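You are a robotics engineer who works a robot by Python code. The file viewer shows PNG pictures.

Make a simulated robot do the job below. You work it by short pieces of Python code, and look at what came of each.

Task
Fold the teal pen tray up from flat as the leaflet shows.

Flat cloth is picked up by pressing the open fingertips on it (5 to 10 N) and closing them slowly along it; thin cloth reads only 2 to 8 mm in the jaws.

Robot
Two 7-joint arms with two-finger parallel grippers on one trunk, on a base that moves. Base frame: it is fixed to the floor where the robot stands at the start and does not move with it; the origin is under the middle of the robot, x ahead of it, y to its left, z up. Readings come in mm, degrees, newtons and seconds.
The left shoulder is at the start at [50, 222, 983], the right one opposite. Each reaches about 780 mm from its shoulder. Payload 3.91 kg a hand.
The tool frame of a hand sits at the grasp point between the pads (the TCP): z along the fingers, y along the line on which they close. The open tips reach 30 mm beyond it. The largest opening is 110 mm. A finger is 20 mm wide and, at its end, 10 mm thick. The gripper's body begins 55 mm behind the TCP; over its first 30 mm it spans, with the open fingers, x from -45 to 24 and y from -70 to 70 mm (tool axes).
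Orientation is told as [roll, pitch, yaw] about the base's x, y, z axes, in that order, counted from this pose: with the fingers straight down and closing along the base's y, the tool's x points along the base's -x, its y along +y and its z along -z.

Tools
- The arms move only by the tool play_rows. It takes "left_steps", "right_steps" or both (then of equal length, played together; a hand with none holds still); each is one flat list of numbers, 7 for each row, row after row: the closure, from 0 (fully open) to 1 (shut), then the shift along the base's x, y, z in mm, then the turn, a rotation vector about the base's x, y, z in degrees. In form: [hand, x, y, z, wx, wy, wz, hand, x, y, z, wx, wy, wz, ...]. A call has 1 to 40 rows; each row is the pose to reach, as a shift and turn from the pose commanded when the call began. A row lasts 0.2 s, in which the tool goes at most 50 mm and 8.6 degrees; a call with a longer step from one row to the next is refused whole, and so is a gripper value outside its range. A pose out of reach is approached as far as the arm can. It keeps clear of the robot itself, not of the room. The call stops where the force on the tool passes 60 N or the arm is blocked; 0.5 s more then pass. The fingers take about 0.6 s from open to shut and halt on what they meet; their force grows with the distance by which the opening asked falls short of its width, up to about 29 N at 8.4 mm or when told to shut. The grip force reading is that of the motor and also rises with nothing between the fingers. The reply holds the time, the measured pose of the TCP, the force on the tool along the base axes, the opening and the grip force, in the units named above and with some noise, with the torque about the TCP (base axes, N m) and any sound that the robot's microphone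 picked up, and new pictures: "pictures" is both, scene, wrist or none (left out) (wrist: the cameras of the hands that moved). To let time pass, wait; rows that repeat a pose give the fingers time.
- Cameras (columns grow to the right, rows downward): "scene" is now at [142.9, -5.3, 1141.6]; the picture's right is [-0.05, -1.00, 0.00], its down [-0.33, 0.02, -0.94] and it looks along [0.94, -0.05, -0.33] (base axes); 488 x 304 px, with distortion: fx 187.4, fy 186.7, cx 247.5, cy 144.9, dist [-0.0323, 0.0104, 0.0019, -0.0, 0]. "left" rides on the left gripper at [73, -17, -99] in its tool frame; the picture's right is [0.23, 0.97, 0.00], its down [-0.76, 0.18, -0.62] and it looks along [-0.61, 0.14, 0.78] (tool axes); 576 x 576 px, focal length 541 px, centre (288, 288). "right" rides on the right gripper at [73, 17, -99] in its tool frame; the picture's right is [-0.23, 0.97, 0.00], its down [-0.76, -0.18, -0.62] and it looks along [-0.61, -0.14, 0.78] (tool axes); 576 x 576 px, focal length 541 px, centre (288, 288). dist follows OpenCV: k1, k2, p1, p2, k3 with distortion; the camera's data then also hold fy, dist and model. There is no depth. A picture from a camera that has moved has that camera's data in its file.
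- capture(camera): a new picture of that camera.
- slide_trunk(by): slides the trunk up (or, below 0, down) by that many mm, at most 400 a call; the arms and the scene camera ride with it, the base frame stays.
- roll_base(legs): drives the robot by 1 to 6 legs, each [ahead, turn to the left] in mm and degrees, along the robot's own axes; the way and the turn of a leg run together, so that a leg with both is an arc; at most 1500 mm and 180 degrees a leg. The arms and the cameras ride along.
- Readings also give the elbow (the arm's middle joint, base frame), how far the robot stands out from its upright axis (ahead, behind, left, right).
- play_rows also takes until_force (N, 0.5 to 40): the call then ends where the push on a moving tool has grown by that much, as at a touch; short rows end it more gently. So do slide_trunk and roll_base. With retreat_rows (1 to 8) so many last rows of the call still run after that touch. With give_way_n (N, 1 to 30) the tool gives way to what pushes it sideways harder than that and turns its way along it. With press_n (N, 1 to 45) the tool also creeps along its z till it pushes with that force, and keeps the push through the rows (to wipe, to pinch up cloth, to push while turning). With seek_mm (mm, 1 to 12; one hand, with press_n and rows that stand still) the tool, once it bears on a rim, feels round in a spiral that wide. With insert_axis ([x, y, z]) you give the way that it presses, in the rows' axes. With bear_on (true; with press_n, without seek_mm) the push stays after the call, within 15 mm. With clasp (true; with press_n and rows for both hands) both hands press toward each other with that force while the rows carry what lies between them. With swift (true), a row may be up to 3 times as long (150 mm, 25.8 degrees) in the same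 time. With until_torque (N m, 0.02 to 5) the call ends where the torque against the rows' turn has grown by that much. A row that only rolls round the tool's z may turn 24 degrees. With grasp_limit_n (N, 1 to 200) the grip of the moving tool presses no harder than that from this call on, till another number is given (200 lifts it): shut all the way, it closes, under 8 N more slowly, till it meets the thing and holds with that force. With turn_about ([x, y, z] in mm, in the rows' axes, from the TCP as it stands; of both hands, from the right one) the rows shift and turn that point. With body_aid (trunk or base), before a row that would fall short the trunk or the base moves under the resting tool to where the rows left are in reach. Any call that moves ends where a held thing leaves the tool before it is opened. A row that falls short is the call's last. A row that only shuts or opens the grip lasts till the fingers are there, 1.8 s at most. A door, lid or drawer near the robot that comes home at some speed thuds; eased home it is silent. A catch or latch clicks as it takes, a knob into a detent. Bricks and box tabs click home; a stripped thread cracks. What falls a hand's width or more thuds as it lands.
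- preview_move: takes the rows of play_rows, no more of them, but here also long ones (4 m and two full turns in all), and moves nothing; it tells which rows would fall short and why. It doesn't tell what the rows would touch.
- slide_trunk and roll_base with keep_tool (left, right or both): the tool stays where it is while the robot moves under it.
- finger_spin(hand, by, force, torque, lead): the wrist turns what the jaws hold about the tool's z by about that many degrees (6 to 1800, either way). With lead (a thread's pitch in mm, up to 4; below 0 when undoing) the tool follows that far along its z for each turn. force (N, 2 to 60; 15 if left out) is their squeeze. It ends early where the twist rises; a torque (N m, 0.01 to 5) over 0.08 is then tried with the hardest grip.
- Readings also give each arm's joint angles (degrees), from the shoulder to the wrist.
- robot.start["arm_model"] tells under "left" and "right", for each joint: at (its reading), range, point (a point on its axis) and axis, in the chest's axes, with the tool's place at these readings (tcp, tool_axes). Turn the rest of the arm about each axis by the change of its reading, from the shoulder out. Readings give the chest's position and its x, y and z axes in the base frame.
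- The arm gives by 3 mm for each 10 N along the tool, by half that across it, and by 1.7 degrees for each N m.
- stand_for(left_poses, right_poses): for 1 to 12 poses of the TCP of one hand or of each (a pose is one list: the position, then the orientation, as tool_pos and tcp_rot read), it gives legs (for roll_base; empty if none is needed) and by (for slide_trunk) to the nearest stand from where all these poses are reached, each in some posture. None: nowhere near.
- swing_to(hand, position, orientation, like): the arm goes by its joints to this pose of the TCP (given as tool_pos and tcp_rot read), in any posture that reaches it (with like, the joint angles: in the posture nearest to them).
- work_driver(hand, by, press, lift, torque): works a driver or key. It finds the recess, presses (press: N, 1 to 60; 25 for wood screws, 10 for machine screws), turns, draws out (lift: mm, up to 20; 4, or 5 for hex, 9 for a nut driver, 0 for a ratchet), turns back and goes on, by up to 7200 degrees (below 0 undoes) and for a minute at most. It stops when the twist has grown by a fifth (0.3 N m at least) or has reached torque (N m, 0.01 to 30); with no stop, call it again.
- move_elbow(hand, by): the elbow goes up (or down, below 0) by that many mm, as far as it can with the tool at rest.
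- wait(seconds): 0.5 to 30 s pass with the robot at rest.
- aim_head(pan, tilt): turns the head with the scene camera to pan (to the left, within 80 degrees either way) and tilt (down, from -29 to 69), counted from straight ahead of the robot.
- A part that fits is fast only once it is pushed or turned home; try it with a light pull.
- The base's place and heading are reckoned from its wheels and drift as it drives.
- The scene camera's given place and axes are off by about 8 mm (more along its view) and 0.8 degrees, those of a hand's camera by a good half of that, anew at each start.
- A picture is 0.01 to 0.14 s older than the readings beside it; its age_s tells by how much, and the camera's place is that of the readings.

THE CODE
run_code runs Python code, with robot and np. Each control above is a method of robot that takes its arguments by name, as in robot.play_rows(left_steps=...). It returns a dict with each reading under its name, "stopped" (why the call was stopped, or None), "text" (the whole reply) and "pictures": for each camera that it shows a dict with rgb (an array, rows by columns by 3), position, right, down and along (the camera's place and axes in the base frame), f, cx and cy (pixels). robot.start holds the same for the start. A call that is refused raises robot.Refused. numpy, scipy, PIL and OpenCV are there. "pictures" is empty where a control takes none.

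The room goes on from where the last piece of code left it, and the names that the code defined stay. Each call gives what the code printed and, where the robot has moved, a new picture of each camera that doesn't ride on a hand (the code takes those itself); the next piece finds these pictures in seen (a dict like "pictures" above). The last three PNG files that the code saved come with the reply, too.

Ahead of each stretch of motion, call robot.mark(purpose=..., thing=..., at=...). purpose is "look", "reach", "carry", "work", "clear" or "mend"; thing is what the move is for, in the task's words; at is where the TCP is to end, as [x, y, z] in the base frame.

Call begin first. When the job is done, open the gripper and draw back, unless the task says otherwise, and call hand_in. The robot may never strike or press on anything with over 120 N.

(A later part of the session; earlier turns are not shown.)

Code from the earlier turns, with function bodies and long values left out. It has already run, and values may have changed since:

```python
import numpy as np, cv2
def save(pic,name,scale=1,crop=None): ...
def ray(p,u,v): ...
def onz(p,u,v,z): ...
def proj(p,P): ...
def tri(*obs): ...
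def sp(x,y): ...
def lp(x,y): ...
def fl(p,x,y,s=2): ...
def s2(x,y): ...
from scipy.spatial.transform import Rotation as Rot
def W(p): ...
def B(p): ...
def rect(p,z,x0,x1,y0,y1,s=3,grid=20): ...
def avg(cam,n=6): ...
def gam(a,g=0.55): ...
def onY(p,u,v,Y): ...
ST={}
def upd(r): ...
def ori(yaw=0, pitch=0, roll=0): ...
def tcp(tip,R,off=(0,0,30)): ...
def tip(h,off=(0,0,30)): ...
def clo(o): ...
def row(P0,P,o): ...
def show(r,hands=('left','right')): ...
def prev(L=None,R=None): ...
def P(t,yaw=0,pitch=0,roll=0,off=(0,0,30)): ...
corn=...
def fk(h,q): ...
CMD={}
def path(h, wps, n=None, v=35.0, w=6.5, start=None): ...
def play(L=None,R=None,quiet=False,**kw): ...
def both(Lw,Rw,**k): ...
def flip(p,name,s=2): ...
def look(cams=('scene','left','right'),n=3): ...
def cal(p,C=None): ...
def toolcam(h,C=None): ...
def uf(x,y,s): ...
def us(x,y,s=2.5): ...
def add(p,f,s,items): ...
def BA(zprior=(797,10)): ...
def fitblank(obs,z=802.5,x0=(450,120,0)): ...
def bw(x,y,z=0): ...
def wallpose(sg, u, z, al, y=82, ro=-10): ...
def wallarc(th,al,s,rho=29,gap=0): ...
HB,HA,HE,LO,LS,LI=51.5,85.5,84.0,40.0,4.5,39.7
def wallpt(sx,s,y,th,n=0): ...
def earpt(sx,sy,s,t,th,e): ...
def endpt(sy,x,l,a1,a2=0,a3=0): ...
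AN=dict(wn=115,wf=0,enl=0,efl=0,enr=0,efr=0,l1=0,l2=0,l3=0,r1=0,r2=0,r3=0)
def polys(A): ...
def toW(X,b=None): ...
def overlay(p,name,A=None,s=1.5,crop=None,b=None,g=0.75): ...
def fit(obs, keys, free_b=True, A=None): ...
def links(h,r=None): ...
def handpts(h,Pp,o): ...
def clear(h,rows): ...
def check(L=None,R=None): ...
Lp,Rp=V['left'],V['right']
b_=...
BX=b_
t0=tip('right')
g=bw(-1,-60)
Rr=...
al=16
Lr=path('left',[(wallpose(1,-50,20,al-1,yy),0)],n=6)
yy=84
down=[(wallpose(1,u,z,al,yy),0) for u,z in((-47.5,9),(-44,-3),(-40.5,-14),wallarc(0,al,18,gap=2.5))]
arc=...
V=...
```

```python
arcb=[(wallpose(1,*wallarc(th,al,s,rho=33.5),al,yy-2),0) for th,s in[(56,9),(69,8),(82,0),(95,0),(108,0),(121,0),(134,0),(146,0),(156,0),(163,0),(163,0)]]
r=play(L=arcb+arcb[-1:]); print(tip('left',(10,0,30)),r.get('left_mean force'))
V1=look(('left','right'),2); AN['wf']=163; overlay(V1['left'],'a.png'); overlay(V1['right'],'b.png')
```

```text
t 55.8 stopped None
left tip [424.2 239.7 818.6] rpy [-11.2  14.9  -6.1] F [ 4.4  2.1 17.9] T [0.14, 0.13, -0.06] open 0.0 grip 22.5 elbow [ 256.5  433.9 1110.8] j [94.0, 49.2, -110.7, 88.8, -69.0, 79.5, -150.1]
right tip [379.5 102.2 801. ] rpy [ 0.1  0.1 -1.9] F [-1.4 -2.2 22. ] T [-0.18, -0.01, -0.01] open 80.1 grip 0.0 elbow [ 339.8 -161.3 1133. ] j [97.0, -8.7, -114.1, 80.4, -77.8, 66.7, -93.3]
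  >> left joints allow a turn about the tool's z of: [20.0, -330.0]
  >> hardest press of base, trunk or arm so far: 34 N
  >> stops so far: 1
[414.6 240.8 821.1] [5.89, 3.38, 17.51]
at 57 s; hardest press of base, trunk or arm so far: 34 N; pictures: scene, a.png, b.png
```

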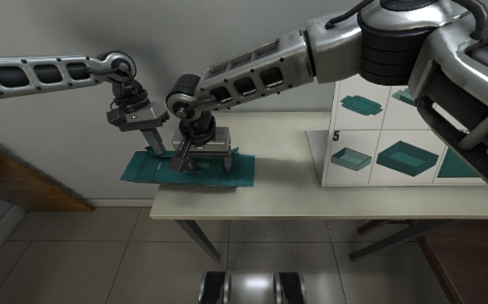

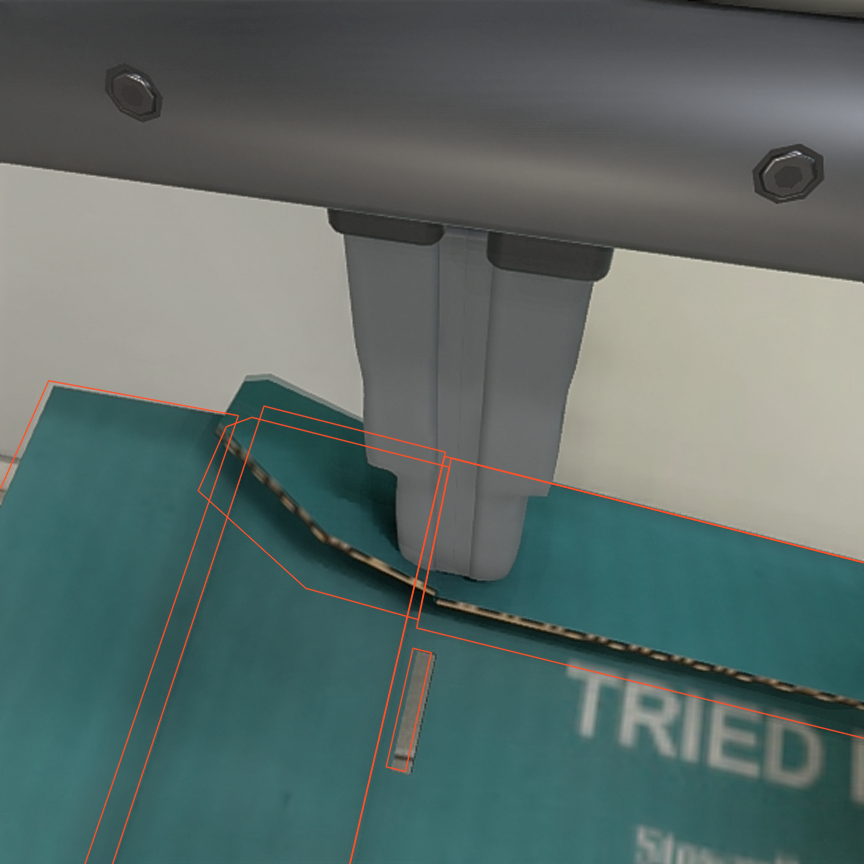

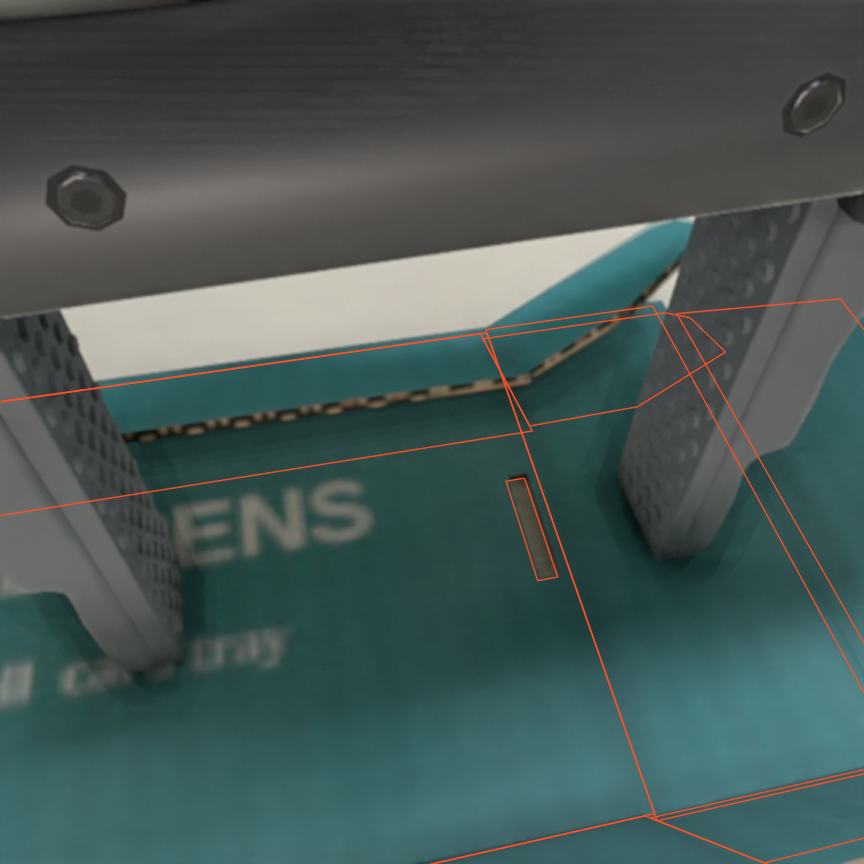

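```python
back=[(wallpose(1,*wallarc(th,al,0,rho=ro),al,yy-2),0) for th,ro in((146,34),(130,35),(113,36),(98,38),(86,43),(84,52))]
robot.mark(purpose='clear',thing='far long wall of the pen tray',at=B(back[-1][0][0]).tolist())
r=play(L=back)
Lp,Rp=V1['left'],V1['right']
fit([(Lp,lambda A:wallpt(1,40,84,A['wf']),uf(438,601,1.5)),(Lp,lambda A:earpt(1,1,23,47.2,A['wf'],A['efl']),uf(218,428,1.5)),(Lp,lambda A:earpt(1,1,37.6,21.6,A['wf'],A['efl']),uf(325,538,1.5)),(Lp,lambda A:np.array([0,81.1,0]),uf(414,711,1.5)),(Lp,lambda A:endpt(1,46.2,84.2,0),uf(54,387,1.5)),
  (Rp,lambda A:np.array([0,-81.1,0]),uf(535,527,1.5)),(Rp,lambda A:wallpt(1,40,-84,A['wf']),uf(530,380,1.5))],['wf','efl'])
V=look(); AN['wf']=75; overlay(V['left'],'a.png'); overlay(V['right'],'b.png'); save(V['scene'],'c.png',6,(110,120,280,210))
```

```text
t 58.9 stopped None
left tip [458.1 239.3 850.3] rpy [-11.3  15.3  -6.2] F [ 0.8 -0.6  0.3] T [-0.0, -0.01, 0.01] open 0.0 grip 22.5 elbow [ 278.6  415.5 1124. ] j [96.5, 44.0, -109.7, 78.9, -65.2, 84.9, -154.2]
right tip [379.4 102.1 801. ] rpy [ 0.   0.3 -1.8] F [-1.4 -2.9 21.8] T [-0.18, 0.01, 0.04] open 80.1 grip 0.0 elbow [ 338.3 -161.9 1131.2] j [97.0, -8.6, -114.1, 80.5, -77.8, 66.6, -93.4]
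  >> left joints allow a turn about the tool's z of: [20.0, -340.0]
  >> hardest press of base, trunk or arm so far: 34 N
  >> stops so far: 1
box [386.4 159.9  -3.1] {'wf': 148.1, 'efl': -15.1} res [ 3.   0.4  2.   1.5  0.2 -1.2 -0.7 -0.4  0.9  1.9 -1.1  1.  -4.7  1. ]
at 59 s; hardest press of base, trunk or arm so far: 34 N; pictures: scene, a.png, b.png, c.png
```

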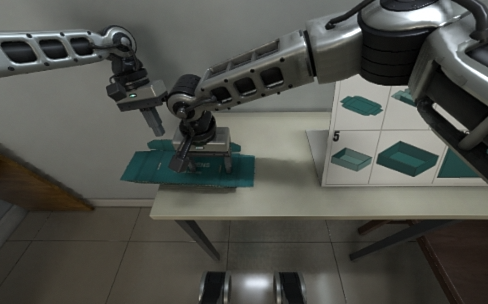

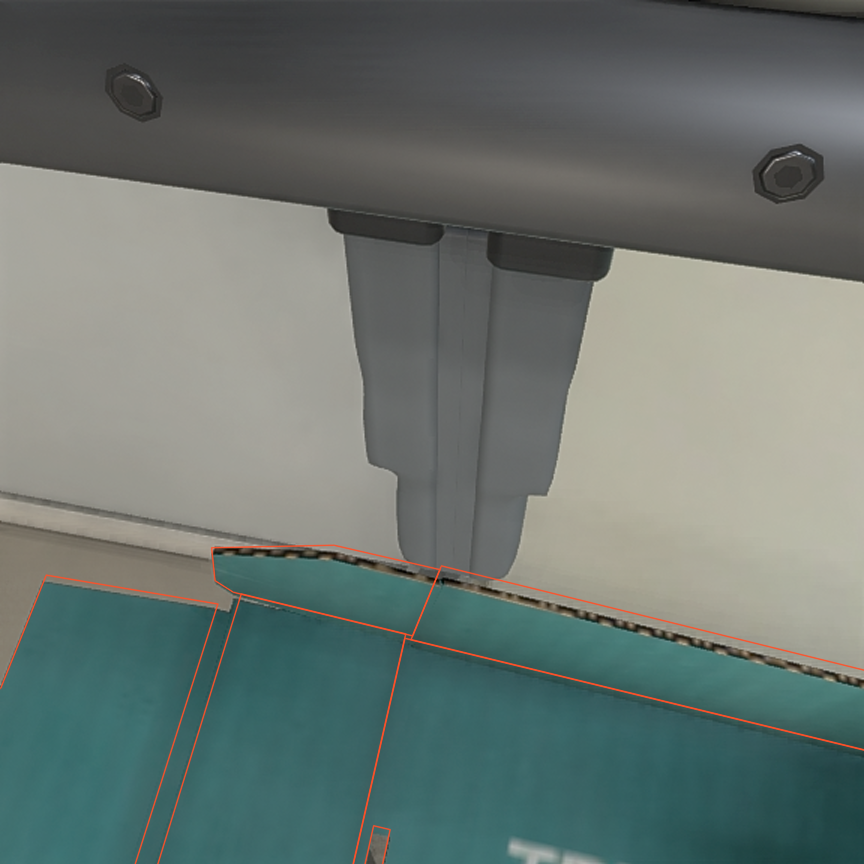

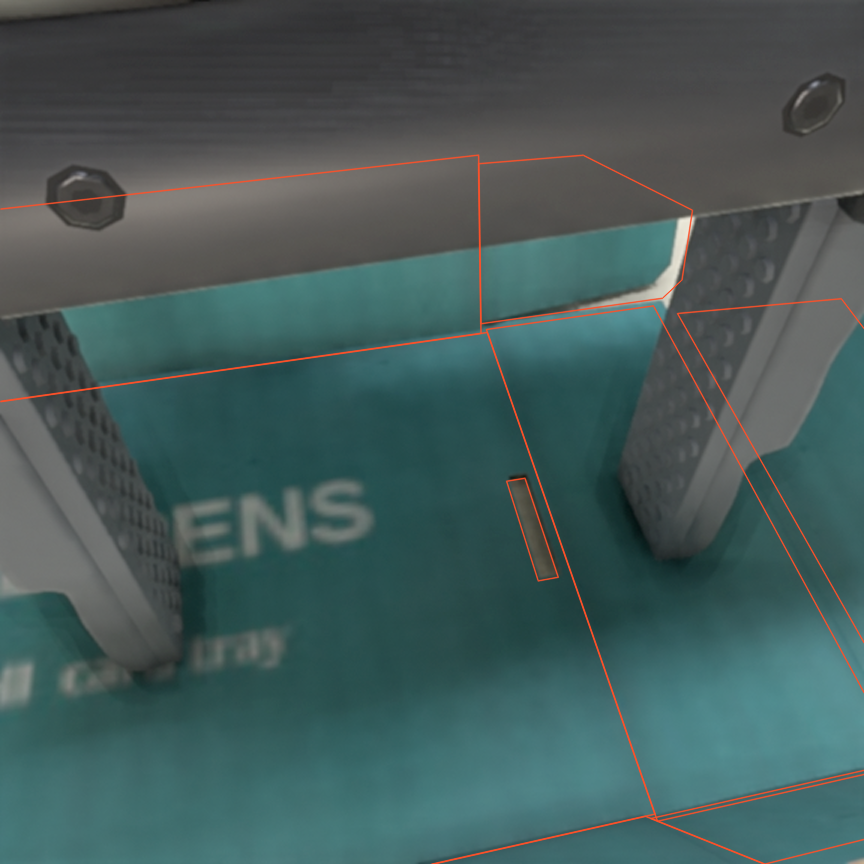

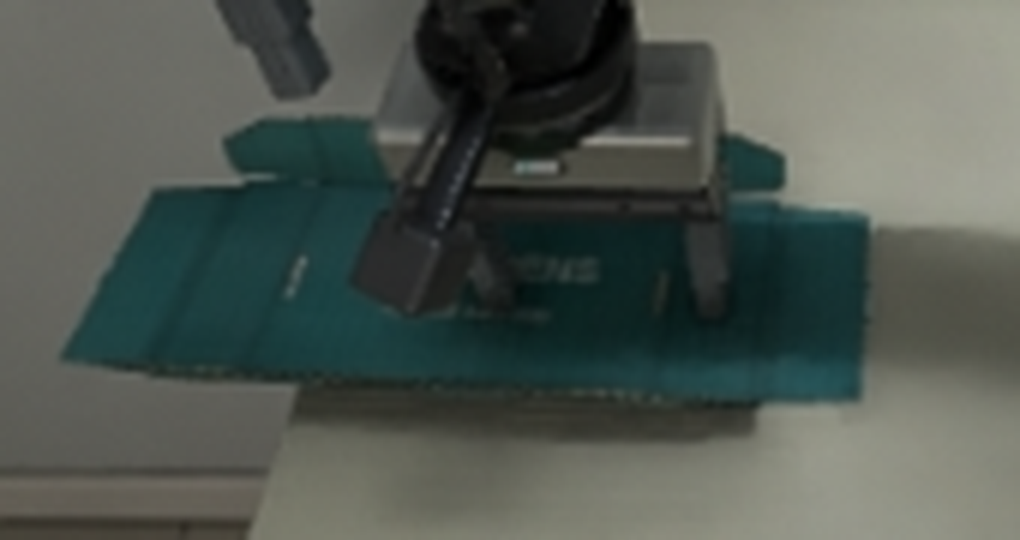

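```python
BX=np.array([386.4,160.2,-3.1]); AN.update(wf=77,wn=70); CMD['left']=None
def earpose(sx,sy,psi,rho=32,z=12,roll=15,yaw=0):
    th=AN['wf' if sx>0 else 'wn']; xh=HB+18/np.tan(np.radians(th)); a=np.radians(psi)
    return P(bw(sx*(xh-rho*np.sin(a)),sy*(HE+rho*np.cos(a)),z),yaw=BX[2]+yaw,roll=-sy*roll)
wps=[(P(bw(78,104,36),pitch=-6,roll=-13,yaw=-3),0),(earpose(1,1,-32,38),0)]
rows=path('left',wps,v=22)
sweep=[(earpose(1,1,ps),0) for ps in(-10,12,34,56,78,98,116,130,138)]
if check(rows+sweep):
    robot.mark(purpose='work',thing='far left ear of the pen tray',at=B(sweep[-1][0][0]).tolist())
    r=play(L=rows+sweep)
    V=look(); AN['efl']=160; overlay(V['left'],'a.png'); save(V['scene'],'c.png',6,(110,120,280,210))
```

```text
every row is in reach
left 14 rows clear: wall 52 leaflet 348 body over table 80
t 62.0 stopped None
left tip [425.4 216.7 813.9] rpy [-15.   -0.8  -3. ] F [ 0.7  0.2 -0.3] T [0.02, 0.03, 0.01] open 0.0 grip 22.9 elbow [ 223.4  463.6 1110.7] j [93.8, 57.9, -110.3, 104.9, -80.9, 62.3, -140.3]
right tip [379.5 102.2 801. ] rpy [ 0.   0.3 -1.8] F [-1.6 -3.3 21.6] T [-0.15, -0.04, 0.04] open 80.1 grip 0.1 elbow [ 337.9 -160.3 1132.5] j [96.8, -8.7, -114.3, 80.4, -77.9, 66.5, -93.4]
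  >> left joints allow a turn about the tool's z of: [30.0, -320.0]
  >> hardest press of base, trunk or arm so far: 34 N
  >> stops so far: 1
at 62 s; hardest press of base, trunk or arm so far: 34 N; pictures: scene, a.png, c.png
```

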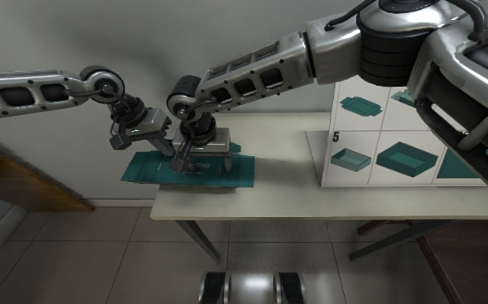

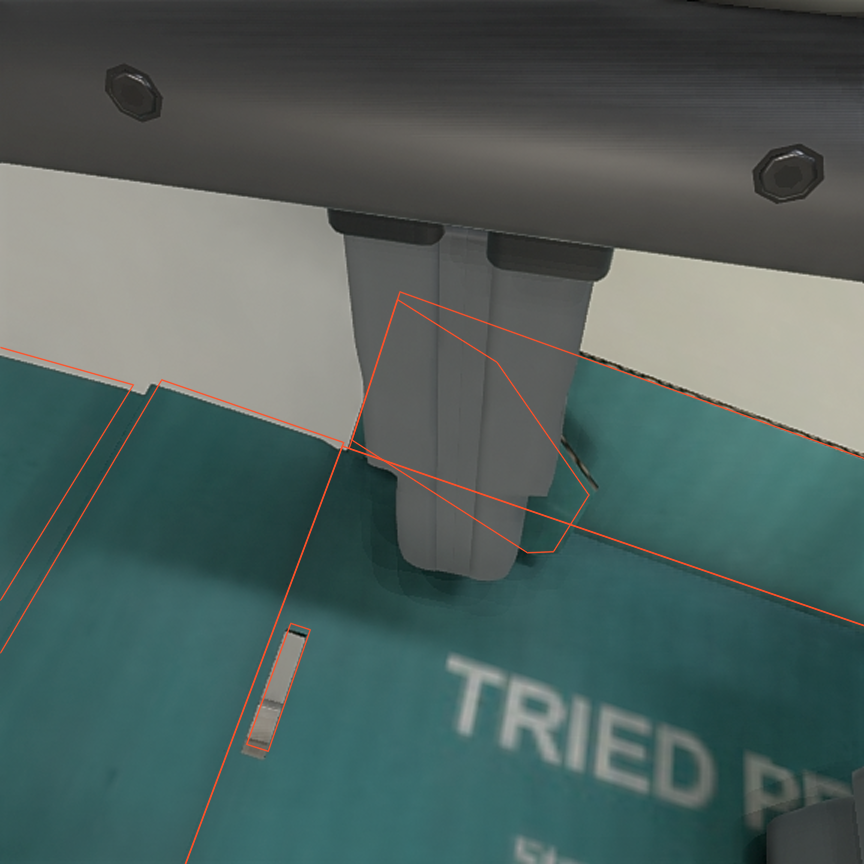

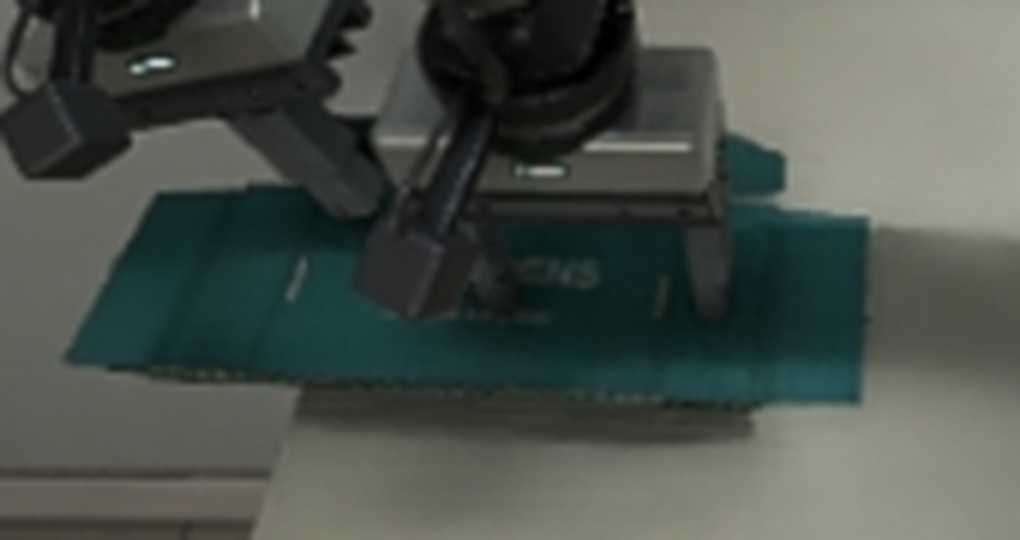

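```python
rows=[(earpose(1,1,146),0),(earpose(1,1,146),0)]
r=play(L=rows,quiet=True); print(r['left_wrist_force'],r.get('left_mean force'))
V1=look(('left',),1); AN['efl']=172; overlay(V1['left'],'b.png',crop=(150,150,500,450),s=2)
wps=[(earpose(1,1,110),0),(earpose(1,1,75,36,18),0),(P(bw(-10,118,42),yaw=BX[2],roll=-15),0),(P(bw(-55,118,46),yaw=BX[2],roll=-15),0)]
rows=path('left',wps,v=24)
if check(rows):
    robot.mark(purpose='reach',thing='near left ear of the pen tray',at=B(rows[-1][0][0]).tolist())
    r=play(L=rows)
    V=look(); AN['efl']=85; overlay(V['left'],'a.png'); overlay(V['scene'],'c.png',s=7,crop=(110,125,270,205))
```

```text
[-0.1, -0.4, 0.0] None
every row is in reach
left 8 rows clear: wall 145 leaflet 356 body over table 80
t 64.6 stopped None
left tip [339.  280.8 847.6] rpy [-15.   -1.   -3.1] F [-0.   0.6 -0.6] T [0.02, 0.01, 0.0] open 0.0 grip 22.9 elbow [ 116.4  512.1 1108.7] j [97.3, 81.1, -107.9, 122.5, -82.9, 70.6, -144.4]
right tip [379.5 102.3 801. ] rpy [-0.   0.2 -1.8] F [-2.1 -3.3 22.4] T [-0.2, 0.02, 0.01] open 80.1 grip 0.0 elbow [ 337.9 -160.3 1132.5] j [96.8, -8.7, -114.3, 80.4, -77.9, 66.5, -93.3]
  >> left joints allow a turn about the tool's z of: [20.0, -310.0]
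  >> hardest press of base, trunk or arm so far: 34 N
  >> stops so far: 1
at 65 s; hardest press of base, trunk or arm so far: 34 N; pictures: scene, b.png, a.png, c.png
```

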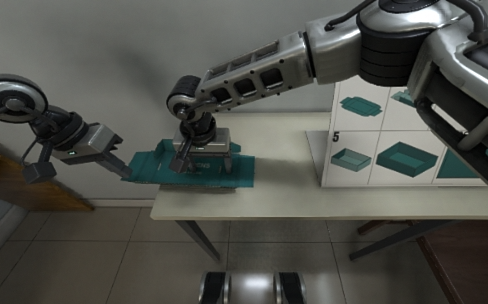

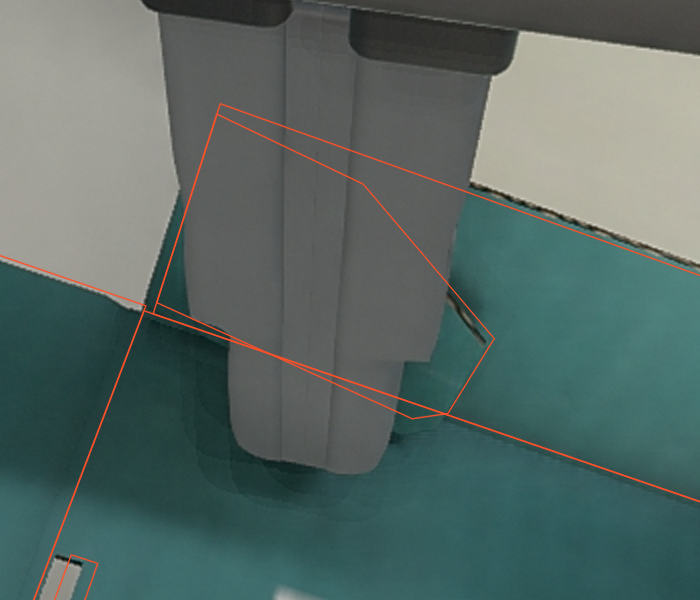

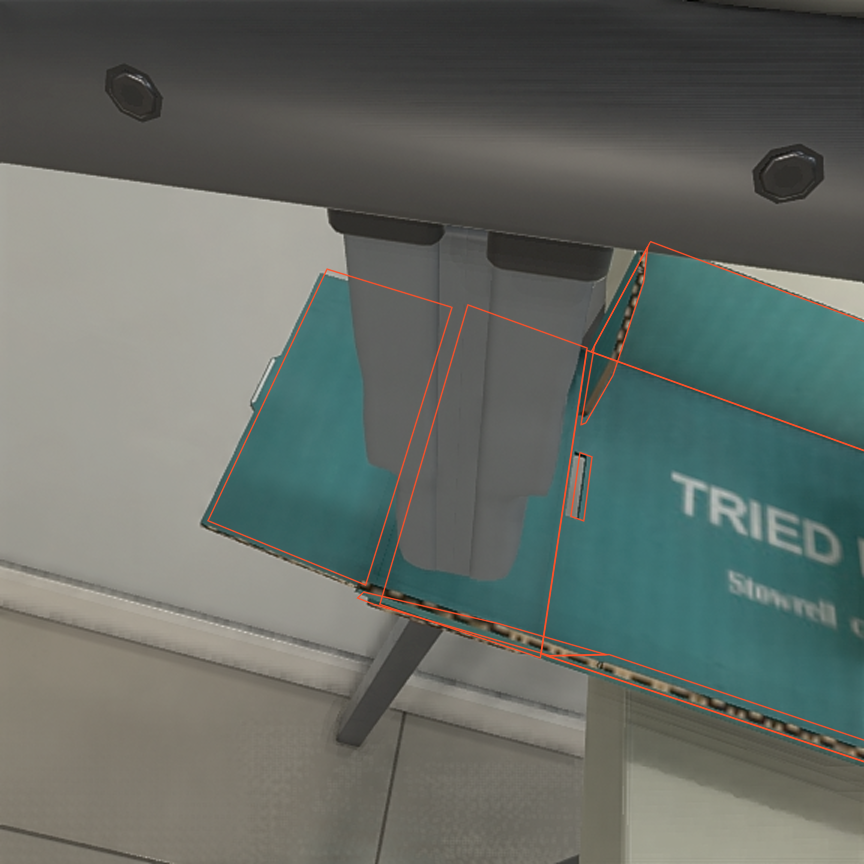

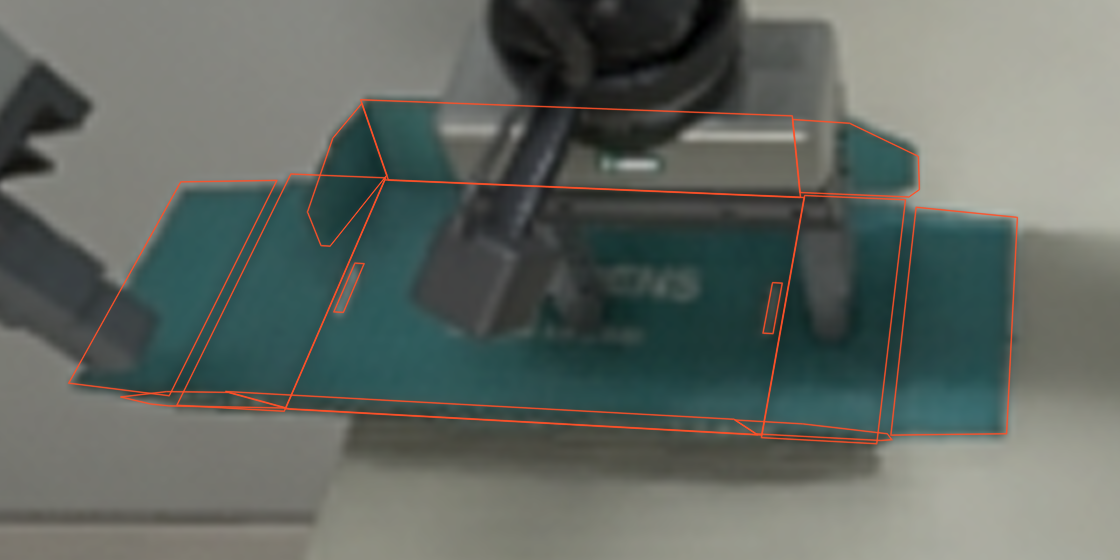

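```python
CMD['left']=None; AN['efl']=86
rows=path('left',[(P(bw(-77,118,36),yaw=BX[2],roll=-15),0),(earpose(-1,1,-32,38),0)],v=20)
sweep=[(earpose(-1,1,ps),0) for ps in(-10,12,34,56,78,98,116,130,140,146,146)]
if check(rows+sweep):
    robot.mark(purpose='work',thing='near left ear of the pen tray',at=B(sweep[-1][0][0]).tolist())
    r=play(L=rows+sweep)
    V=look(); AN['enl']=170; overlay(V['left'],'a.png'); overlay(V['scene'],'c.png',s=7,crop=(110,125,270,205))
```

```text
every row is in reach
left 15 rows clear: wall 199 leaflet 349 body over table 80
t 67.7 stopped None
left tip [349.5 219.6 814.2] rpy [-15.1  -0.9  -3. ] F [-0.2 -0.6  0.4] T [0.01, -0.0, 0.01] open 0.0 grip 22.4 elbow [ 176.8  489.9 1109.5] j [95.6, 68.5, -113.7, 122.5, -88.6, 61.2, -132.0]
right tip [379.5 102.3 801. ] rpy [ 0.   0.2 -1.9] F [-1.6 -3.3 21. ] T [-0.16, 0.02, -0.01] open 80.1 grip 0.1 elbow [ 339.  -160.  1131.9] j [96.9, -8.7, -114.4, 80.4, -77.8, 66.4, -93.3]
  >> left joints allow a turn about the tool's z of: [40.0, -300.0]
  >> hardest press of base, trunk or arm so far: 34 N
  >> stops so far: 1
at 68 s; hardest press of base, trunk or arm so far: 34 N; pictures: scene, a.png, c.png
```

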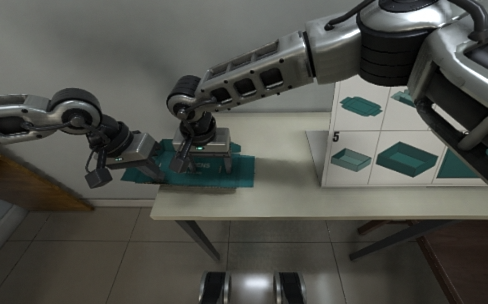

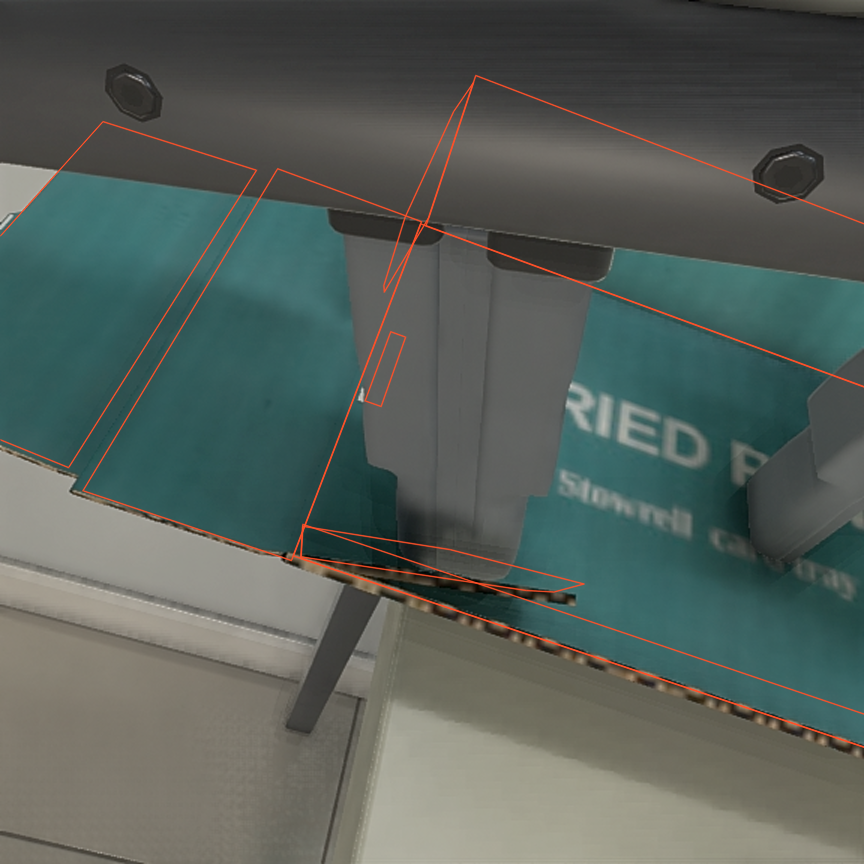

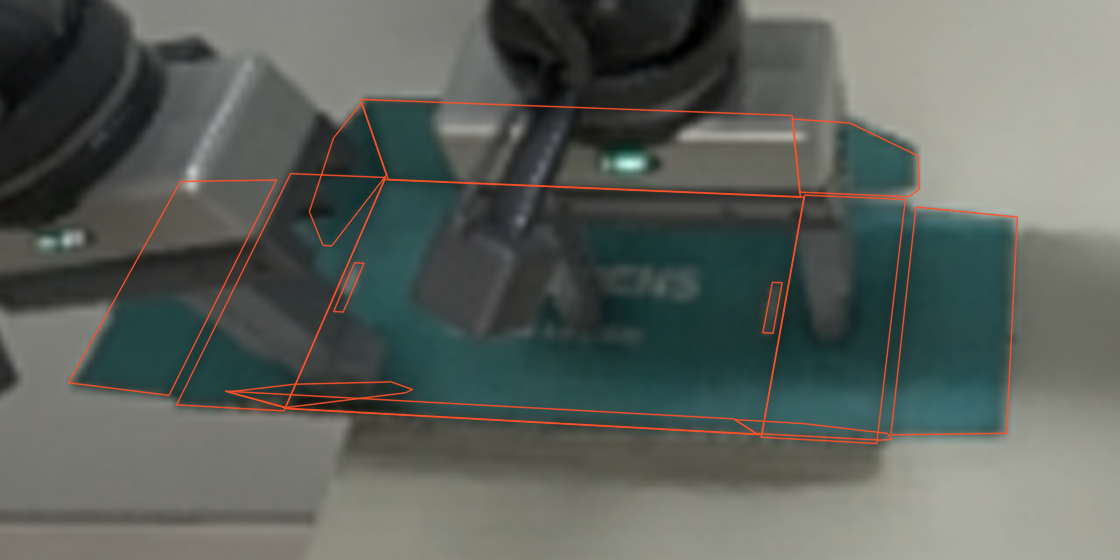

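```python
CMD['left']=None; AN.update(enl=85,wn=66)
def strad(h,y,z,tilt,x=0,dyaw=0,off=(0,0,30)):
    sy=1 if h=='left' else -1
    R=Rot.from_euler('z',BX[2]+dyaw,degrees=True).as_matrix()@ori(yaw=90*sy,roll=-sy*tilt)
    return (tcp(bw(x,y,z),R,off),R)
wps=[(earpose(-1,1,112),0),(earpose(-1,1,80,36,22),0),(P(bw(-12,125,46),yaw=25,roll=-25),0),(strad('left',135,45,38,dyaw=-25),80),(strad('left',122,20,45),110)]
rows=path('left',wps,v=26,w=7)
if check(rows):
    robot.mark(purpose='reach',thing='long walls of the pen tray',at=B(rows[-1][0][0]).tolist())
    r=play(L=rows)
    V=look(); overlay(V['left'],'a.png'); overlay(V['scene'],'c.png',s=5,crop=(70,110,280,215))
```

```text
every row is in reach
left 20 rows clear: wall 106 leaflet 362 body over table 49
t 72.3 stopped None
left tip [393.4 282.2 820.9] rpy [ 0.1 45.2 87.1] F [ 0.7 -0.7 -0.5] T [0.01, 0.01, 0.01] open 110.2 grip 0.0 elbow [ 147.2  504.9 1094.4] j [84.3, 74.4, -108.7, 92.0, -42.2, 62.6, -97.5]
right tip [379.7 102.4 801. ] rpy [ 0.   0.2 -1.9] F [-0.9 -2.  22.2] T [-0.2, 0.02, 0.03] open 80.1 grip 0.0 elbow [ 337.7 -159.5 1135. ] j [96.4, -8.9, -114.8, 80.1, -78.1, 66.0, -93.3]
  >> left joints allow a turn about the tool's z of: [70.0, -280.0]
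  >> hardest press of base, trunk or arm so far: 34 N
  >> stops so far: 1
at 72 s; hardest press of base, trunk or arm so far: 34 N; pictures: scene, a.png, c.png
```

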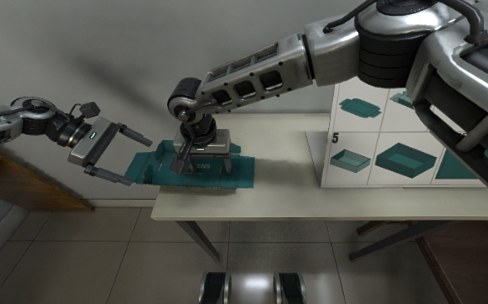

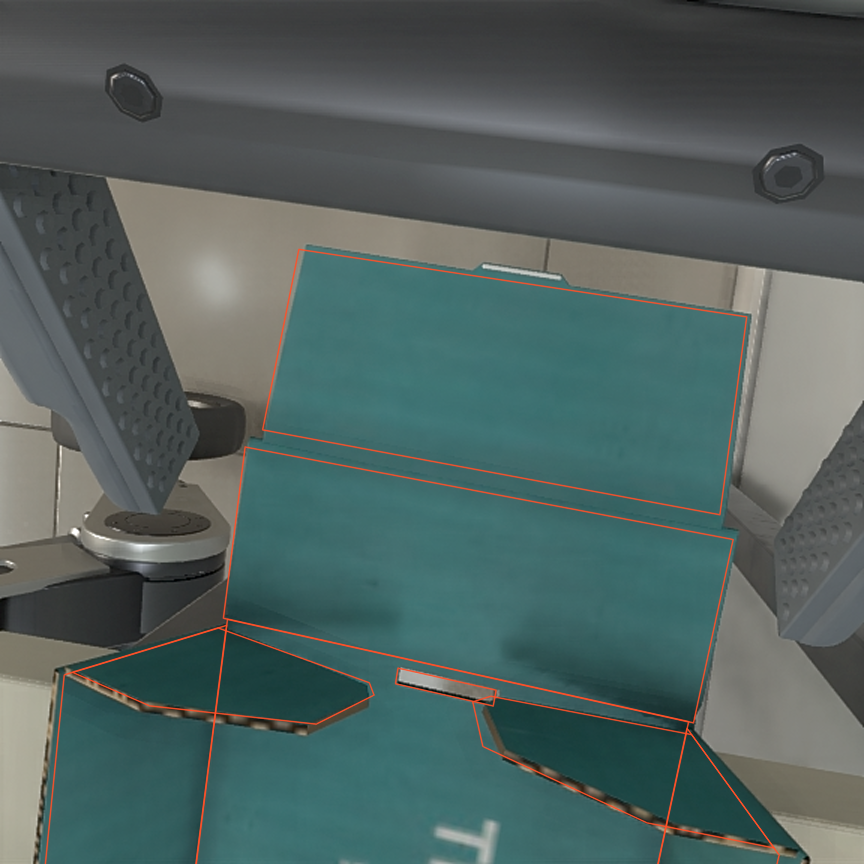

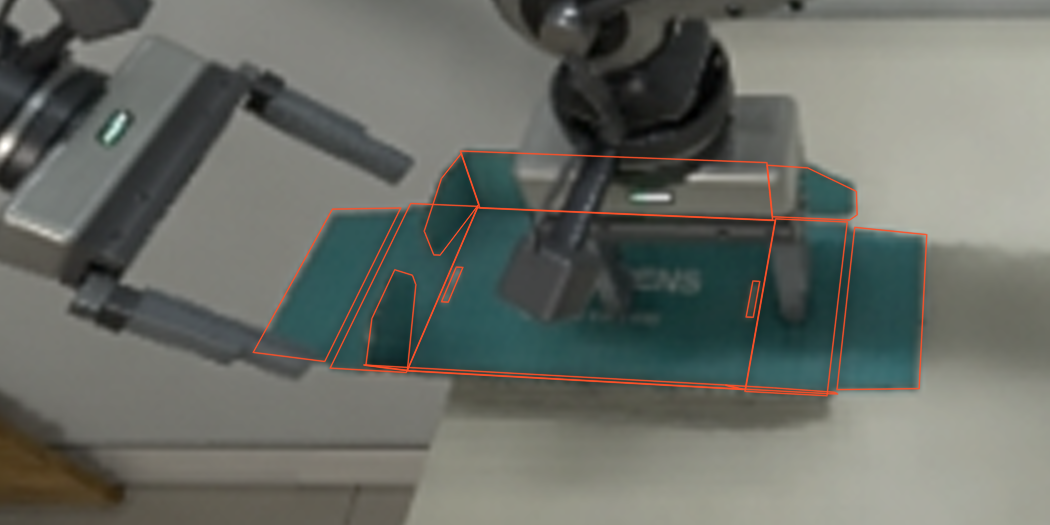

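```python
Lp=V['left']
for x,y in((248,436),(738,531),(264,439),(725,527),(305,244),(751,314),(398,668),(397,684),(497,690),(495,704),(224,620),(694,722),(474,267),(569,287),(483,262),(562,273)):
    p_=W(onz(cal(Lp),*uf(x,y,1.5),802.5))-[BX[0],BX[1],0]; print((x,y),Rot.from_euler('z',-BX[2],degrees=True).apply(p_)[:2])
b_,A_=fit([(Lp,lambda A:endpt(1,-52.5,41,0),uf(248,436,1.5)),(Lp,lambda A:endpt(1,52.5,41,0),uf(738,531,1.5)),(Lp,lambda A:np.array([0,81.1,0]),uf(447,686,1.5)),
 (Lp,lambda A:wallpt(-1,40,84,A['wn']),uf(58,670,1.5)),(Lp,lambda A:wallpt(1,40,84,A['wf']),uf(803,857,1.5)),
 (Lp,lambda A:earpt(-1,1,37.6,21.6,A['wn'],A['enl']),uf(141,706,1.5)),(Lp,lambda A:earpt(1,1,37.6,21.6,A['wf'],A['efl']),uf(666,828,1.5)),
 (Lp,lambda A:earpt(-1,1,23,47.2,A['wn'],A['enl']),uf(305,731,1.5)),(Lp,lambda A:earpt(1,1,23,47.2,A['wf'],A['efl']),uf(503,753,1.5))],['wn','wf','enl','efl'])
def inbox(p_,b=None):
    b=BX if b is None else b
    return Rot.from_euler('z',-b[2],degrees=True).apply(np.array(p_)-[b[0],b[1],802])
print('tip in box',inbox(tip('left'),b_),'cam in tool',ST['left'][1].T@(W(Lp['position'])-ST['left'][0]))
for c,uv in corn['left']: print(c,np.round(uf(*uv,1),1),proj(cal(Lp),B(tip('left',c)))[0])
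```

```text
(248, 436) [-51.9 128. ]
(738, 531) [ 53.1 127.4]
(264, 439) [-48.1 128. ]
(725, 527) [ 50.5 127.7]
(305, 244) [-44.7 170.9]
(751, 314) [ 46.9 170.2]
(398, 668) [-10.8  83.2]
(397, 684) [-10.5  79.5]
(497, 690) [11.3 83.2]
(495, 704) [11.4 80. ]
(224, 620) [-52.   85.3]
(694, 722) [52.6 85.8]
(474, 267) [ -8.4 171.3]
(569, 287) [ 11.3 170.2]
(483, 262) [ -6.8 172.6]
(562, 273) [  9.4 172.7]
box [386.7 160.6  -3.2] {'wn': 63.3, 'wf': 72.7, 'enl': 86.8, 'efl': 85.3} res [-0.1 -2.7  0.6 -1.5 -0.2  0.5 -1.9  1.2  2.2  1.3  0.1  1.  -3.5  0.4  0.1 -0.4  2.2 -0.1]
tip in box [ -0.3 121.7  18.9] cam in tool [ 73.7 -16.2 -99.2]
(-10, 55, 30) [443.3 285.7] [432.4 285.4]
(10, 55, 30) [469.5 232.8] [459.1 231.7]
(-10, -55, 30) [ 58.8 214.8] [ 65.6 217.3]
(10, -55, 30) [ 55.9 151.3] [ 63.9 151.8]
at 72 s; hardest press of base, trunk or arm so far: 34 N; pictures: none, as the robot has not moved
```

```python
BX=b_; AN.update(A_); CMD['left']=None
C_=(10,0,30)
pre=[(strad('left',y,z,45,x=0.2,off=C_),110) for y,z in((112,16),(106,6),(97,0),(87,-1))]
wed=[(strad('left',y,z,t,x=0.2,off=C_),110) for y,z,t in((81,1,45),(76,3.5,45),(71,6.5,45),(66,10,45),(61,14,44),(55,16,42),(48,15,38),(42,13,35))]
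if check(pre+wed):
    robot.mark(purpose='work',thing='long walls of the pen tray',at=B(wed[-1][0][0]).tolist())
    r=play(L=pre+wed,until_force=7)
    print(inbox(tip('left',C_)))
    V=look(); AN.update(wn=86,wf=86); overlay(V['left'],'a.png'); overlay(V['scene'],'c.png',s=5,crop=(70,110,280,215))
```

```text
every row is in reach
left 12 rows clear: wall 140 leaflet 366 body over table 21
t 76.6 stopped None
left tip [388.2 210.1 811.1] rpy [ 0.  35.2 86.8] F [-0.3 -0.6  0.4] T [0.02, -0.04, -0.02] open 110.3 grip 0.0 elbow [ 182.6  486.1 1109.7] j [96.2, 67.1, -120.4, 106.0, -57.0, 49.6, -74.6]
right tip [379.8 102.5 801. ] rpy [ 0.   0.2 -1.9] F [-0.9 -3.  20.4] T [-0.18, -0.0, -0.01] open 80.1 grip 0.1 elbow [ 338.7 -163.1 1133.4] j [97.1, -8.8, -114.6, 80.4, -77.5, 66.2, -93.3]
  >> left joints allow a turn about the tool's z of: [100.0, -250.0]
  >> hardest press of base, trunk or arm so far: 34 N
  >> stops so far: 1
[-1.3 41.3 14.8]
at 77 s; hardest press of base, trunk or arm so far: 34 N; pictures: scene, a.png, c.png
```

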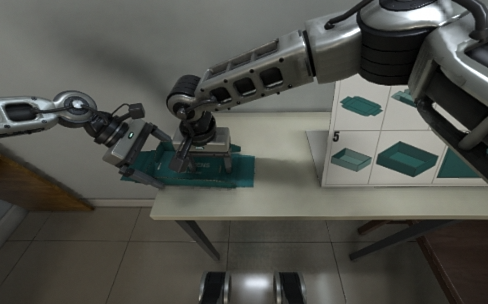

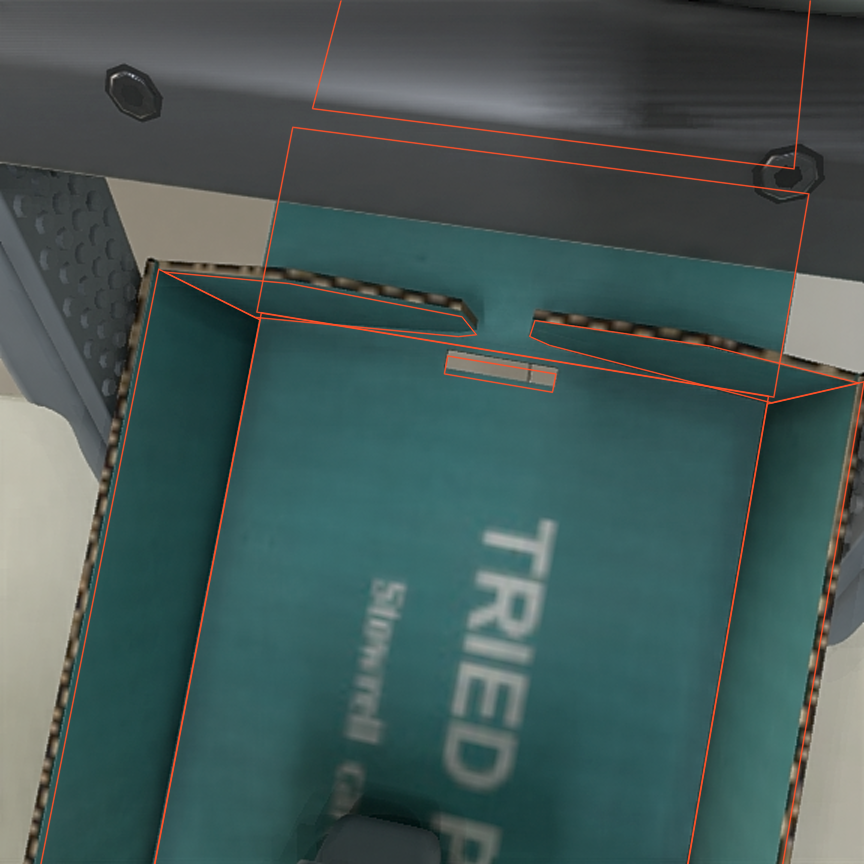

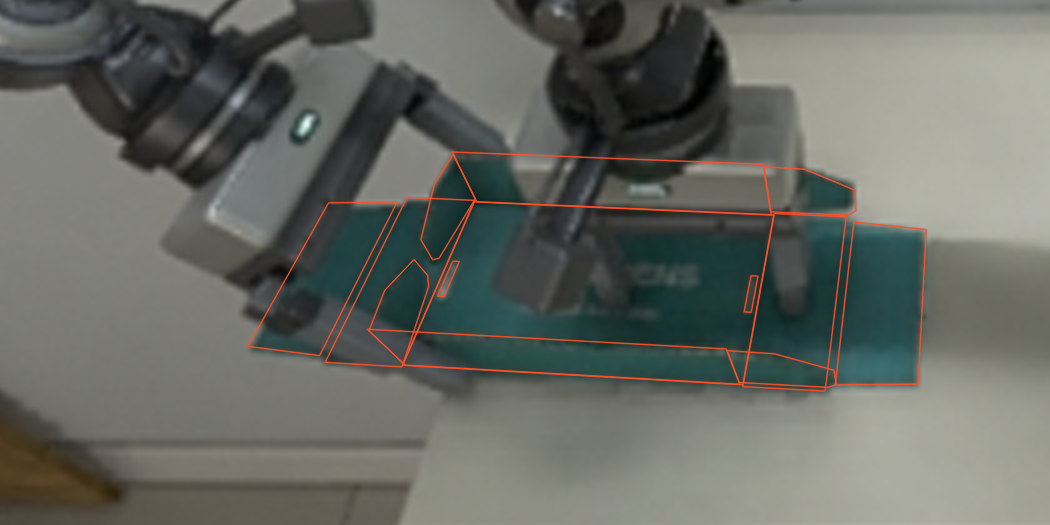

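```python
CMD['left']=None
Pg=strad('left',41.5,12.3,35,x=-0.3,off=C_)
robot.mark(purpose='work',thing='long walls of the pen tray',at=B(Pg[0]).tolist())
r=play(L=[(Pg,110),(Pg,101),(Pg,101),(Pg,101)],grasp_limit_n=14)
print(inbox(tip('left',C_)))
V=look(('left','right')); AN.update(wn=90,wf=90); overlay(V['left'],'a.png'); overlay(V['right'],'b.png')
```

```text
t 77.8 stopped None
left tip [389.  209.4 807.7] rpy [ 0.  34.8 86.7] F [-1.  -2.3  0.4] T [-0.03, 0.08, -0.02] open 102.9 grip 8.4 elbow [ 185.   487.3 1106.9] j [95.8, 66.6, -120.4, 105.7, -57.5, 49.3, -74.3]
right tip [379.8 102.5 801. ] rpy [ 0.   0.2 -1.9] F [-2.2 -1.5 22. ] T [-0.19, -0.03, -0.04] open 80.1 grip 0.1 elbow [ 338.7 -163.1 1133.4] j [97.1, -8.8, -114.6, 80.3, -77.5, 66.2, -93.3]
  >> left joints allow a turn about the tool's z of: [100.0, -260.0]
  >> hardest press of base, trunk or arm so far: 34 N
  >> stops so far: 1
[-0.5 40.6 11.4]
at 78 s; hardest press of base, trunk or arm so far: 34 N; pictures: scene, a.png, b.png
```

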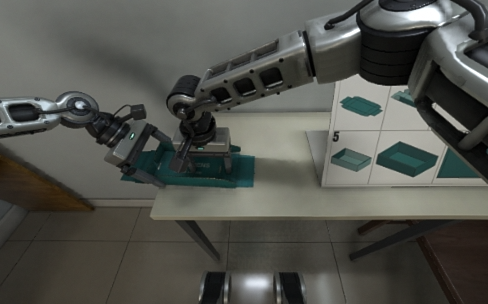

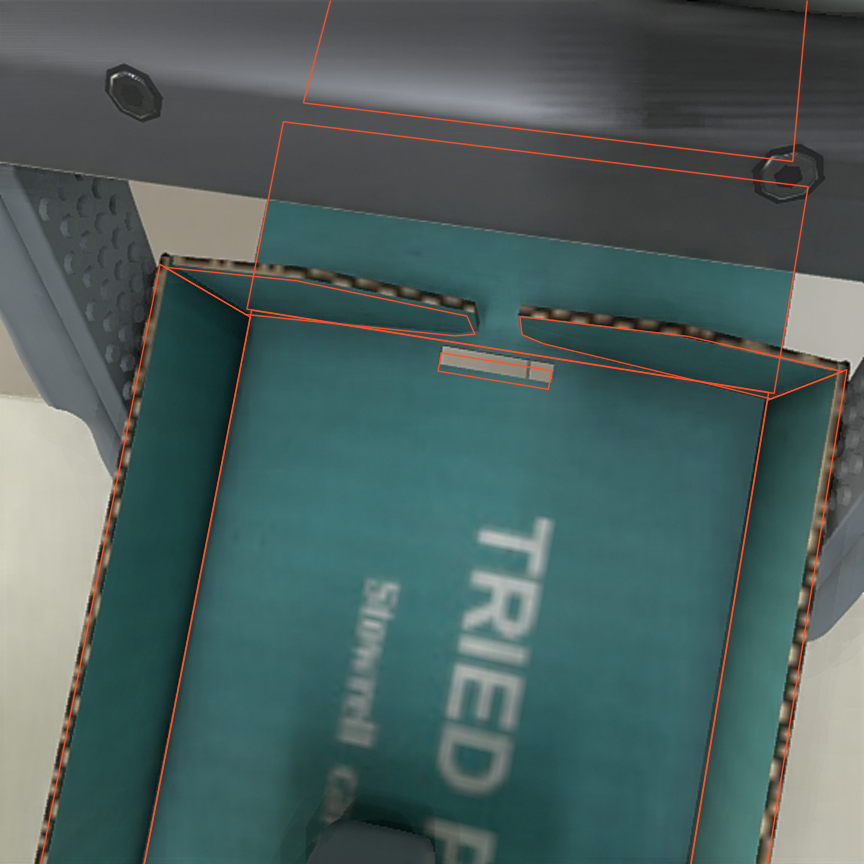

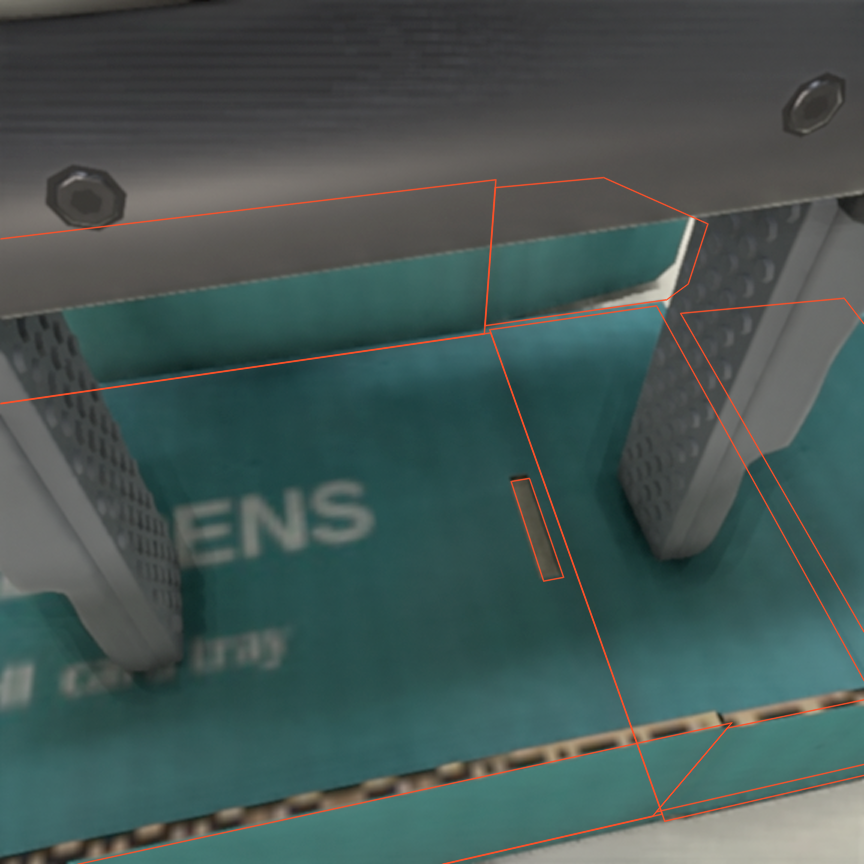

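```python
CMD['right']=None; AN['efr']=-9
wps=[(P(bw(-2,-62,22),yaw=BX[2]),80),(P(bw(15,-85,50),yaw=BX[2],roll=6),30),(P(bw(68,-110,46),yaw=BX[2],roll=13),0),(P(bw(79,-113,30),yaw=BX[2],roll=15),0),(earpose(1,-1,-42,39),0)]
rows=path('right',wps,v=24)
sweep=[(earpose(1,-1,ps),0) for ps in(-20,-4,14,34,56,78,98,116,130,141,148,148)]
if check(R=rows+sweep):
    robot.mark(purpose='reach',thing='far right ear of the pen tray',at=B(rows[-1][0][0]).tolist())
    r=play(R=rows)
    print(inbox(tip('right')))
    V=look(); overlay(V['right'],'a.png'); overlay(V['left'],'b.png',s=1); overlay(V['scene'],'c.png',s=5,crop=(90,110,300,215))
```

```text
every row is in reach
right 21 rows clear: wall 105 leaflet 65 body over table 80
t 80.0 stopped None
left tip [392.  211.7 808. ] rpy [-0.1 34.8 86.7] F [-0.4 -1.   2.1] T [-0.02, 0.0, 0.02] open 103.4 grip 8.8 elbow [ 184.2  486.3 1108.8] j [95.9, 66.7, -120.4, 105.8, -57.6, 49.4, -74.3]
right tip [457.9  42.7 804.4] rpy [15.   1.2 -3.1] F [ 0.1 -0.6 -0.1] T [-0.04, -0.01, 0.01] open 0.0 grip 21.4 elbow [ 344.3 -261.5 1108.3] j [92.1, 11.0, -110.2, 81.6, -78.1, 57.0, -110.6]
  >> right joints allow a turn about the tool's z of: [310.0, -60.0]
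  >> hardest press of base, trunk or arm so far: 34 N
  >> stops so far: 1
[  77.7 -113.7    2.4]
at 80 s; hardest press of base, trunk or arm so far: 34 N; pictures: scene, a.png, b.png, c.png
```

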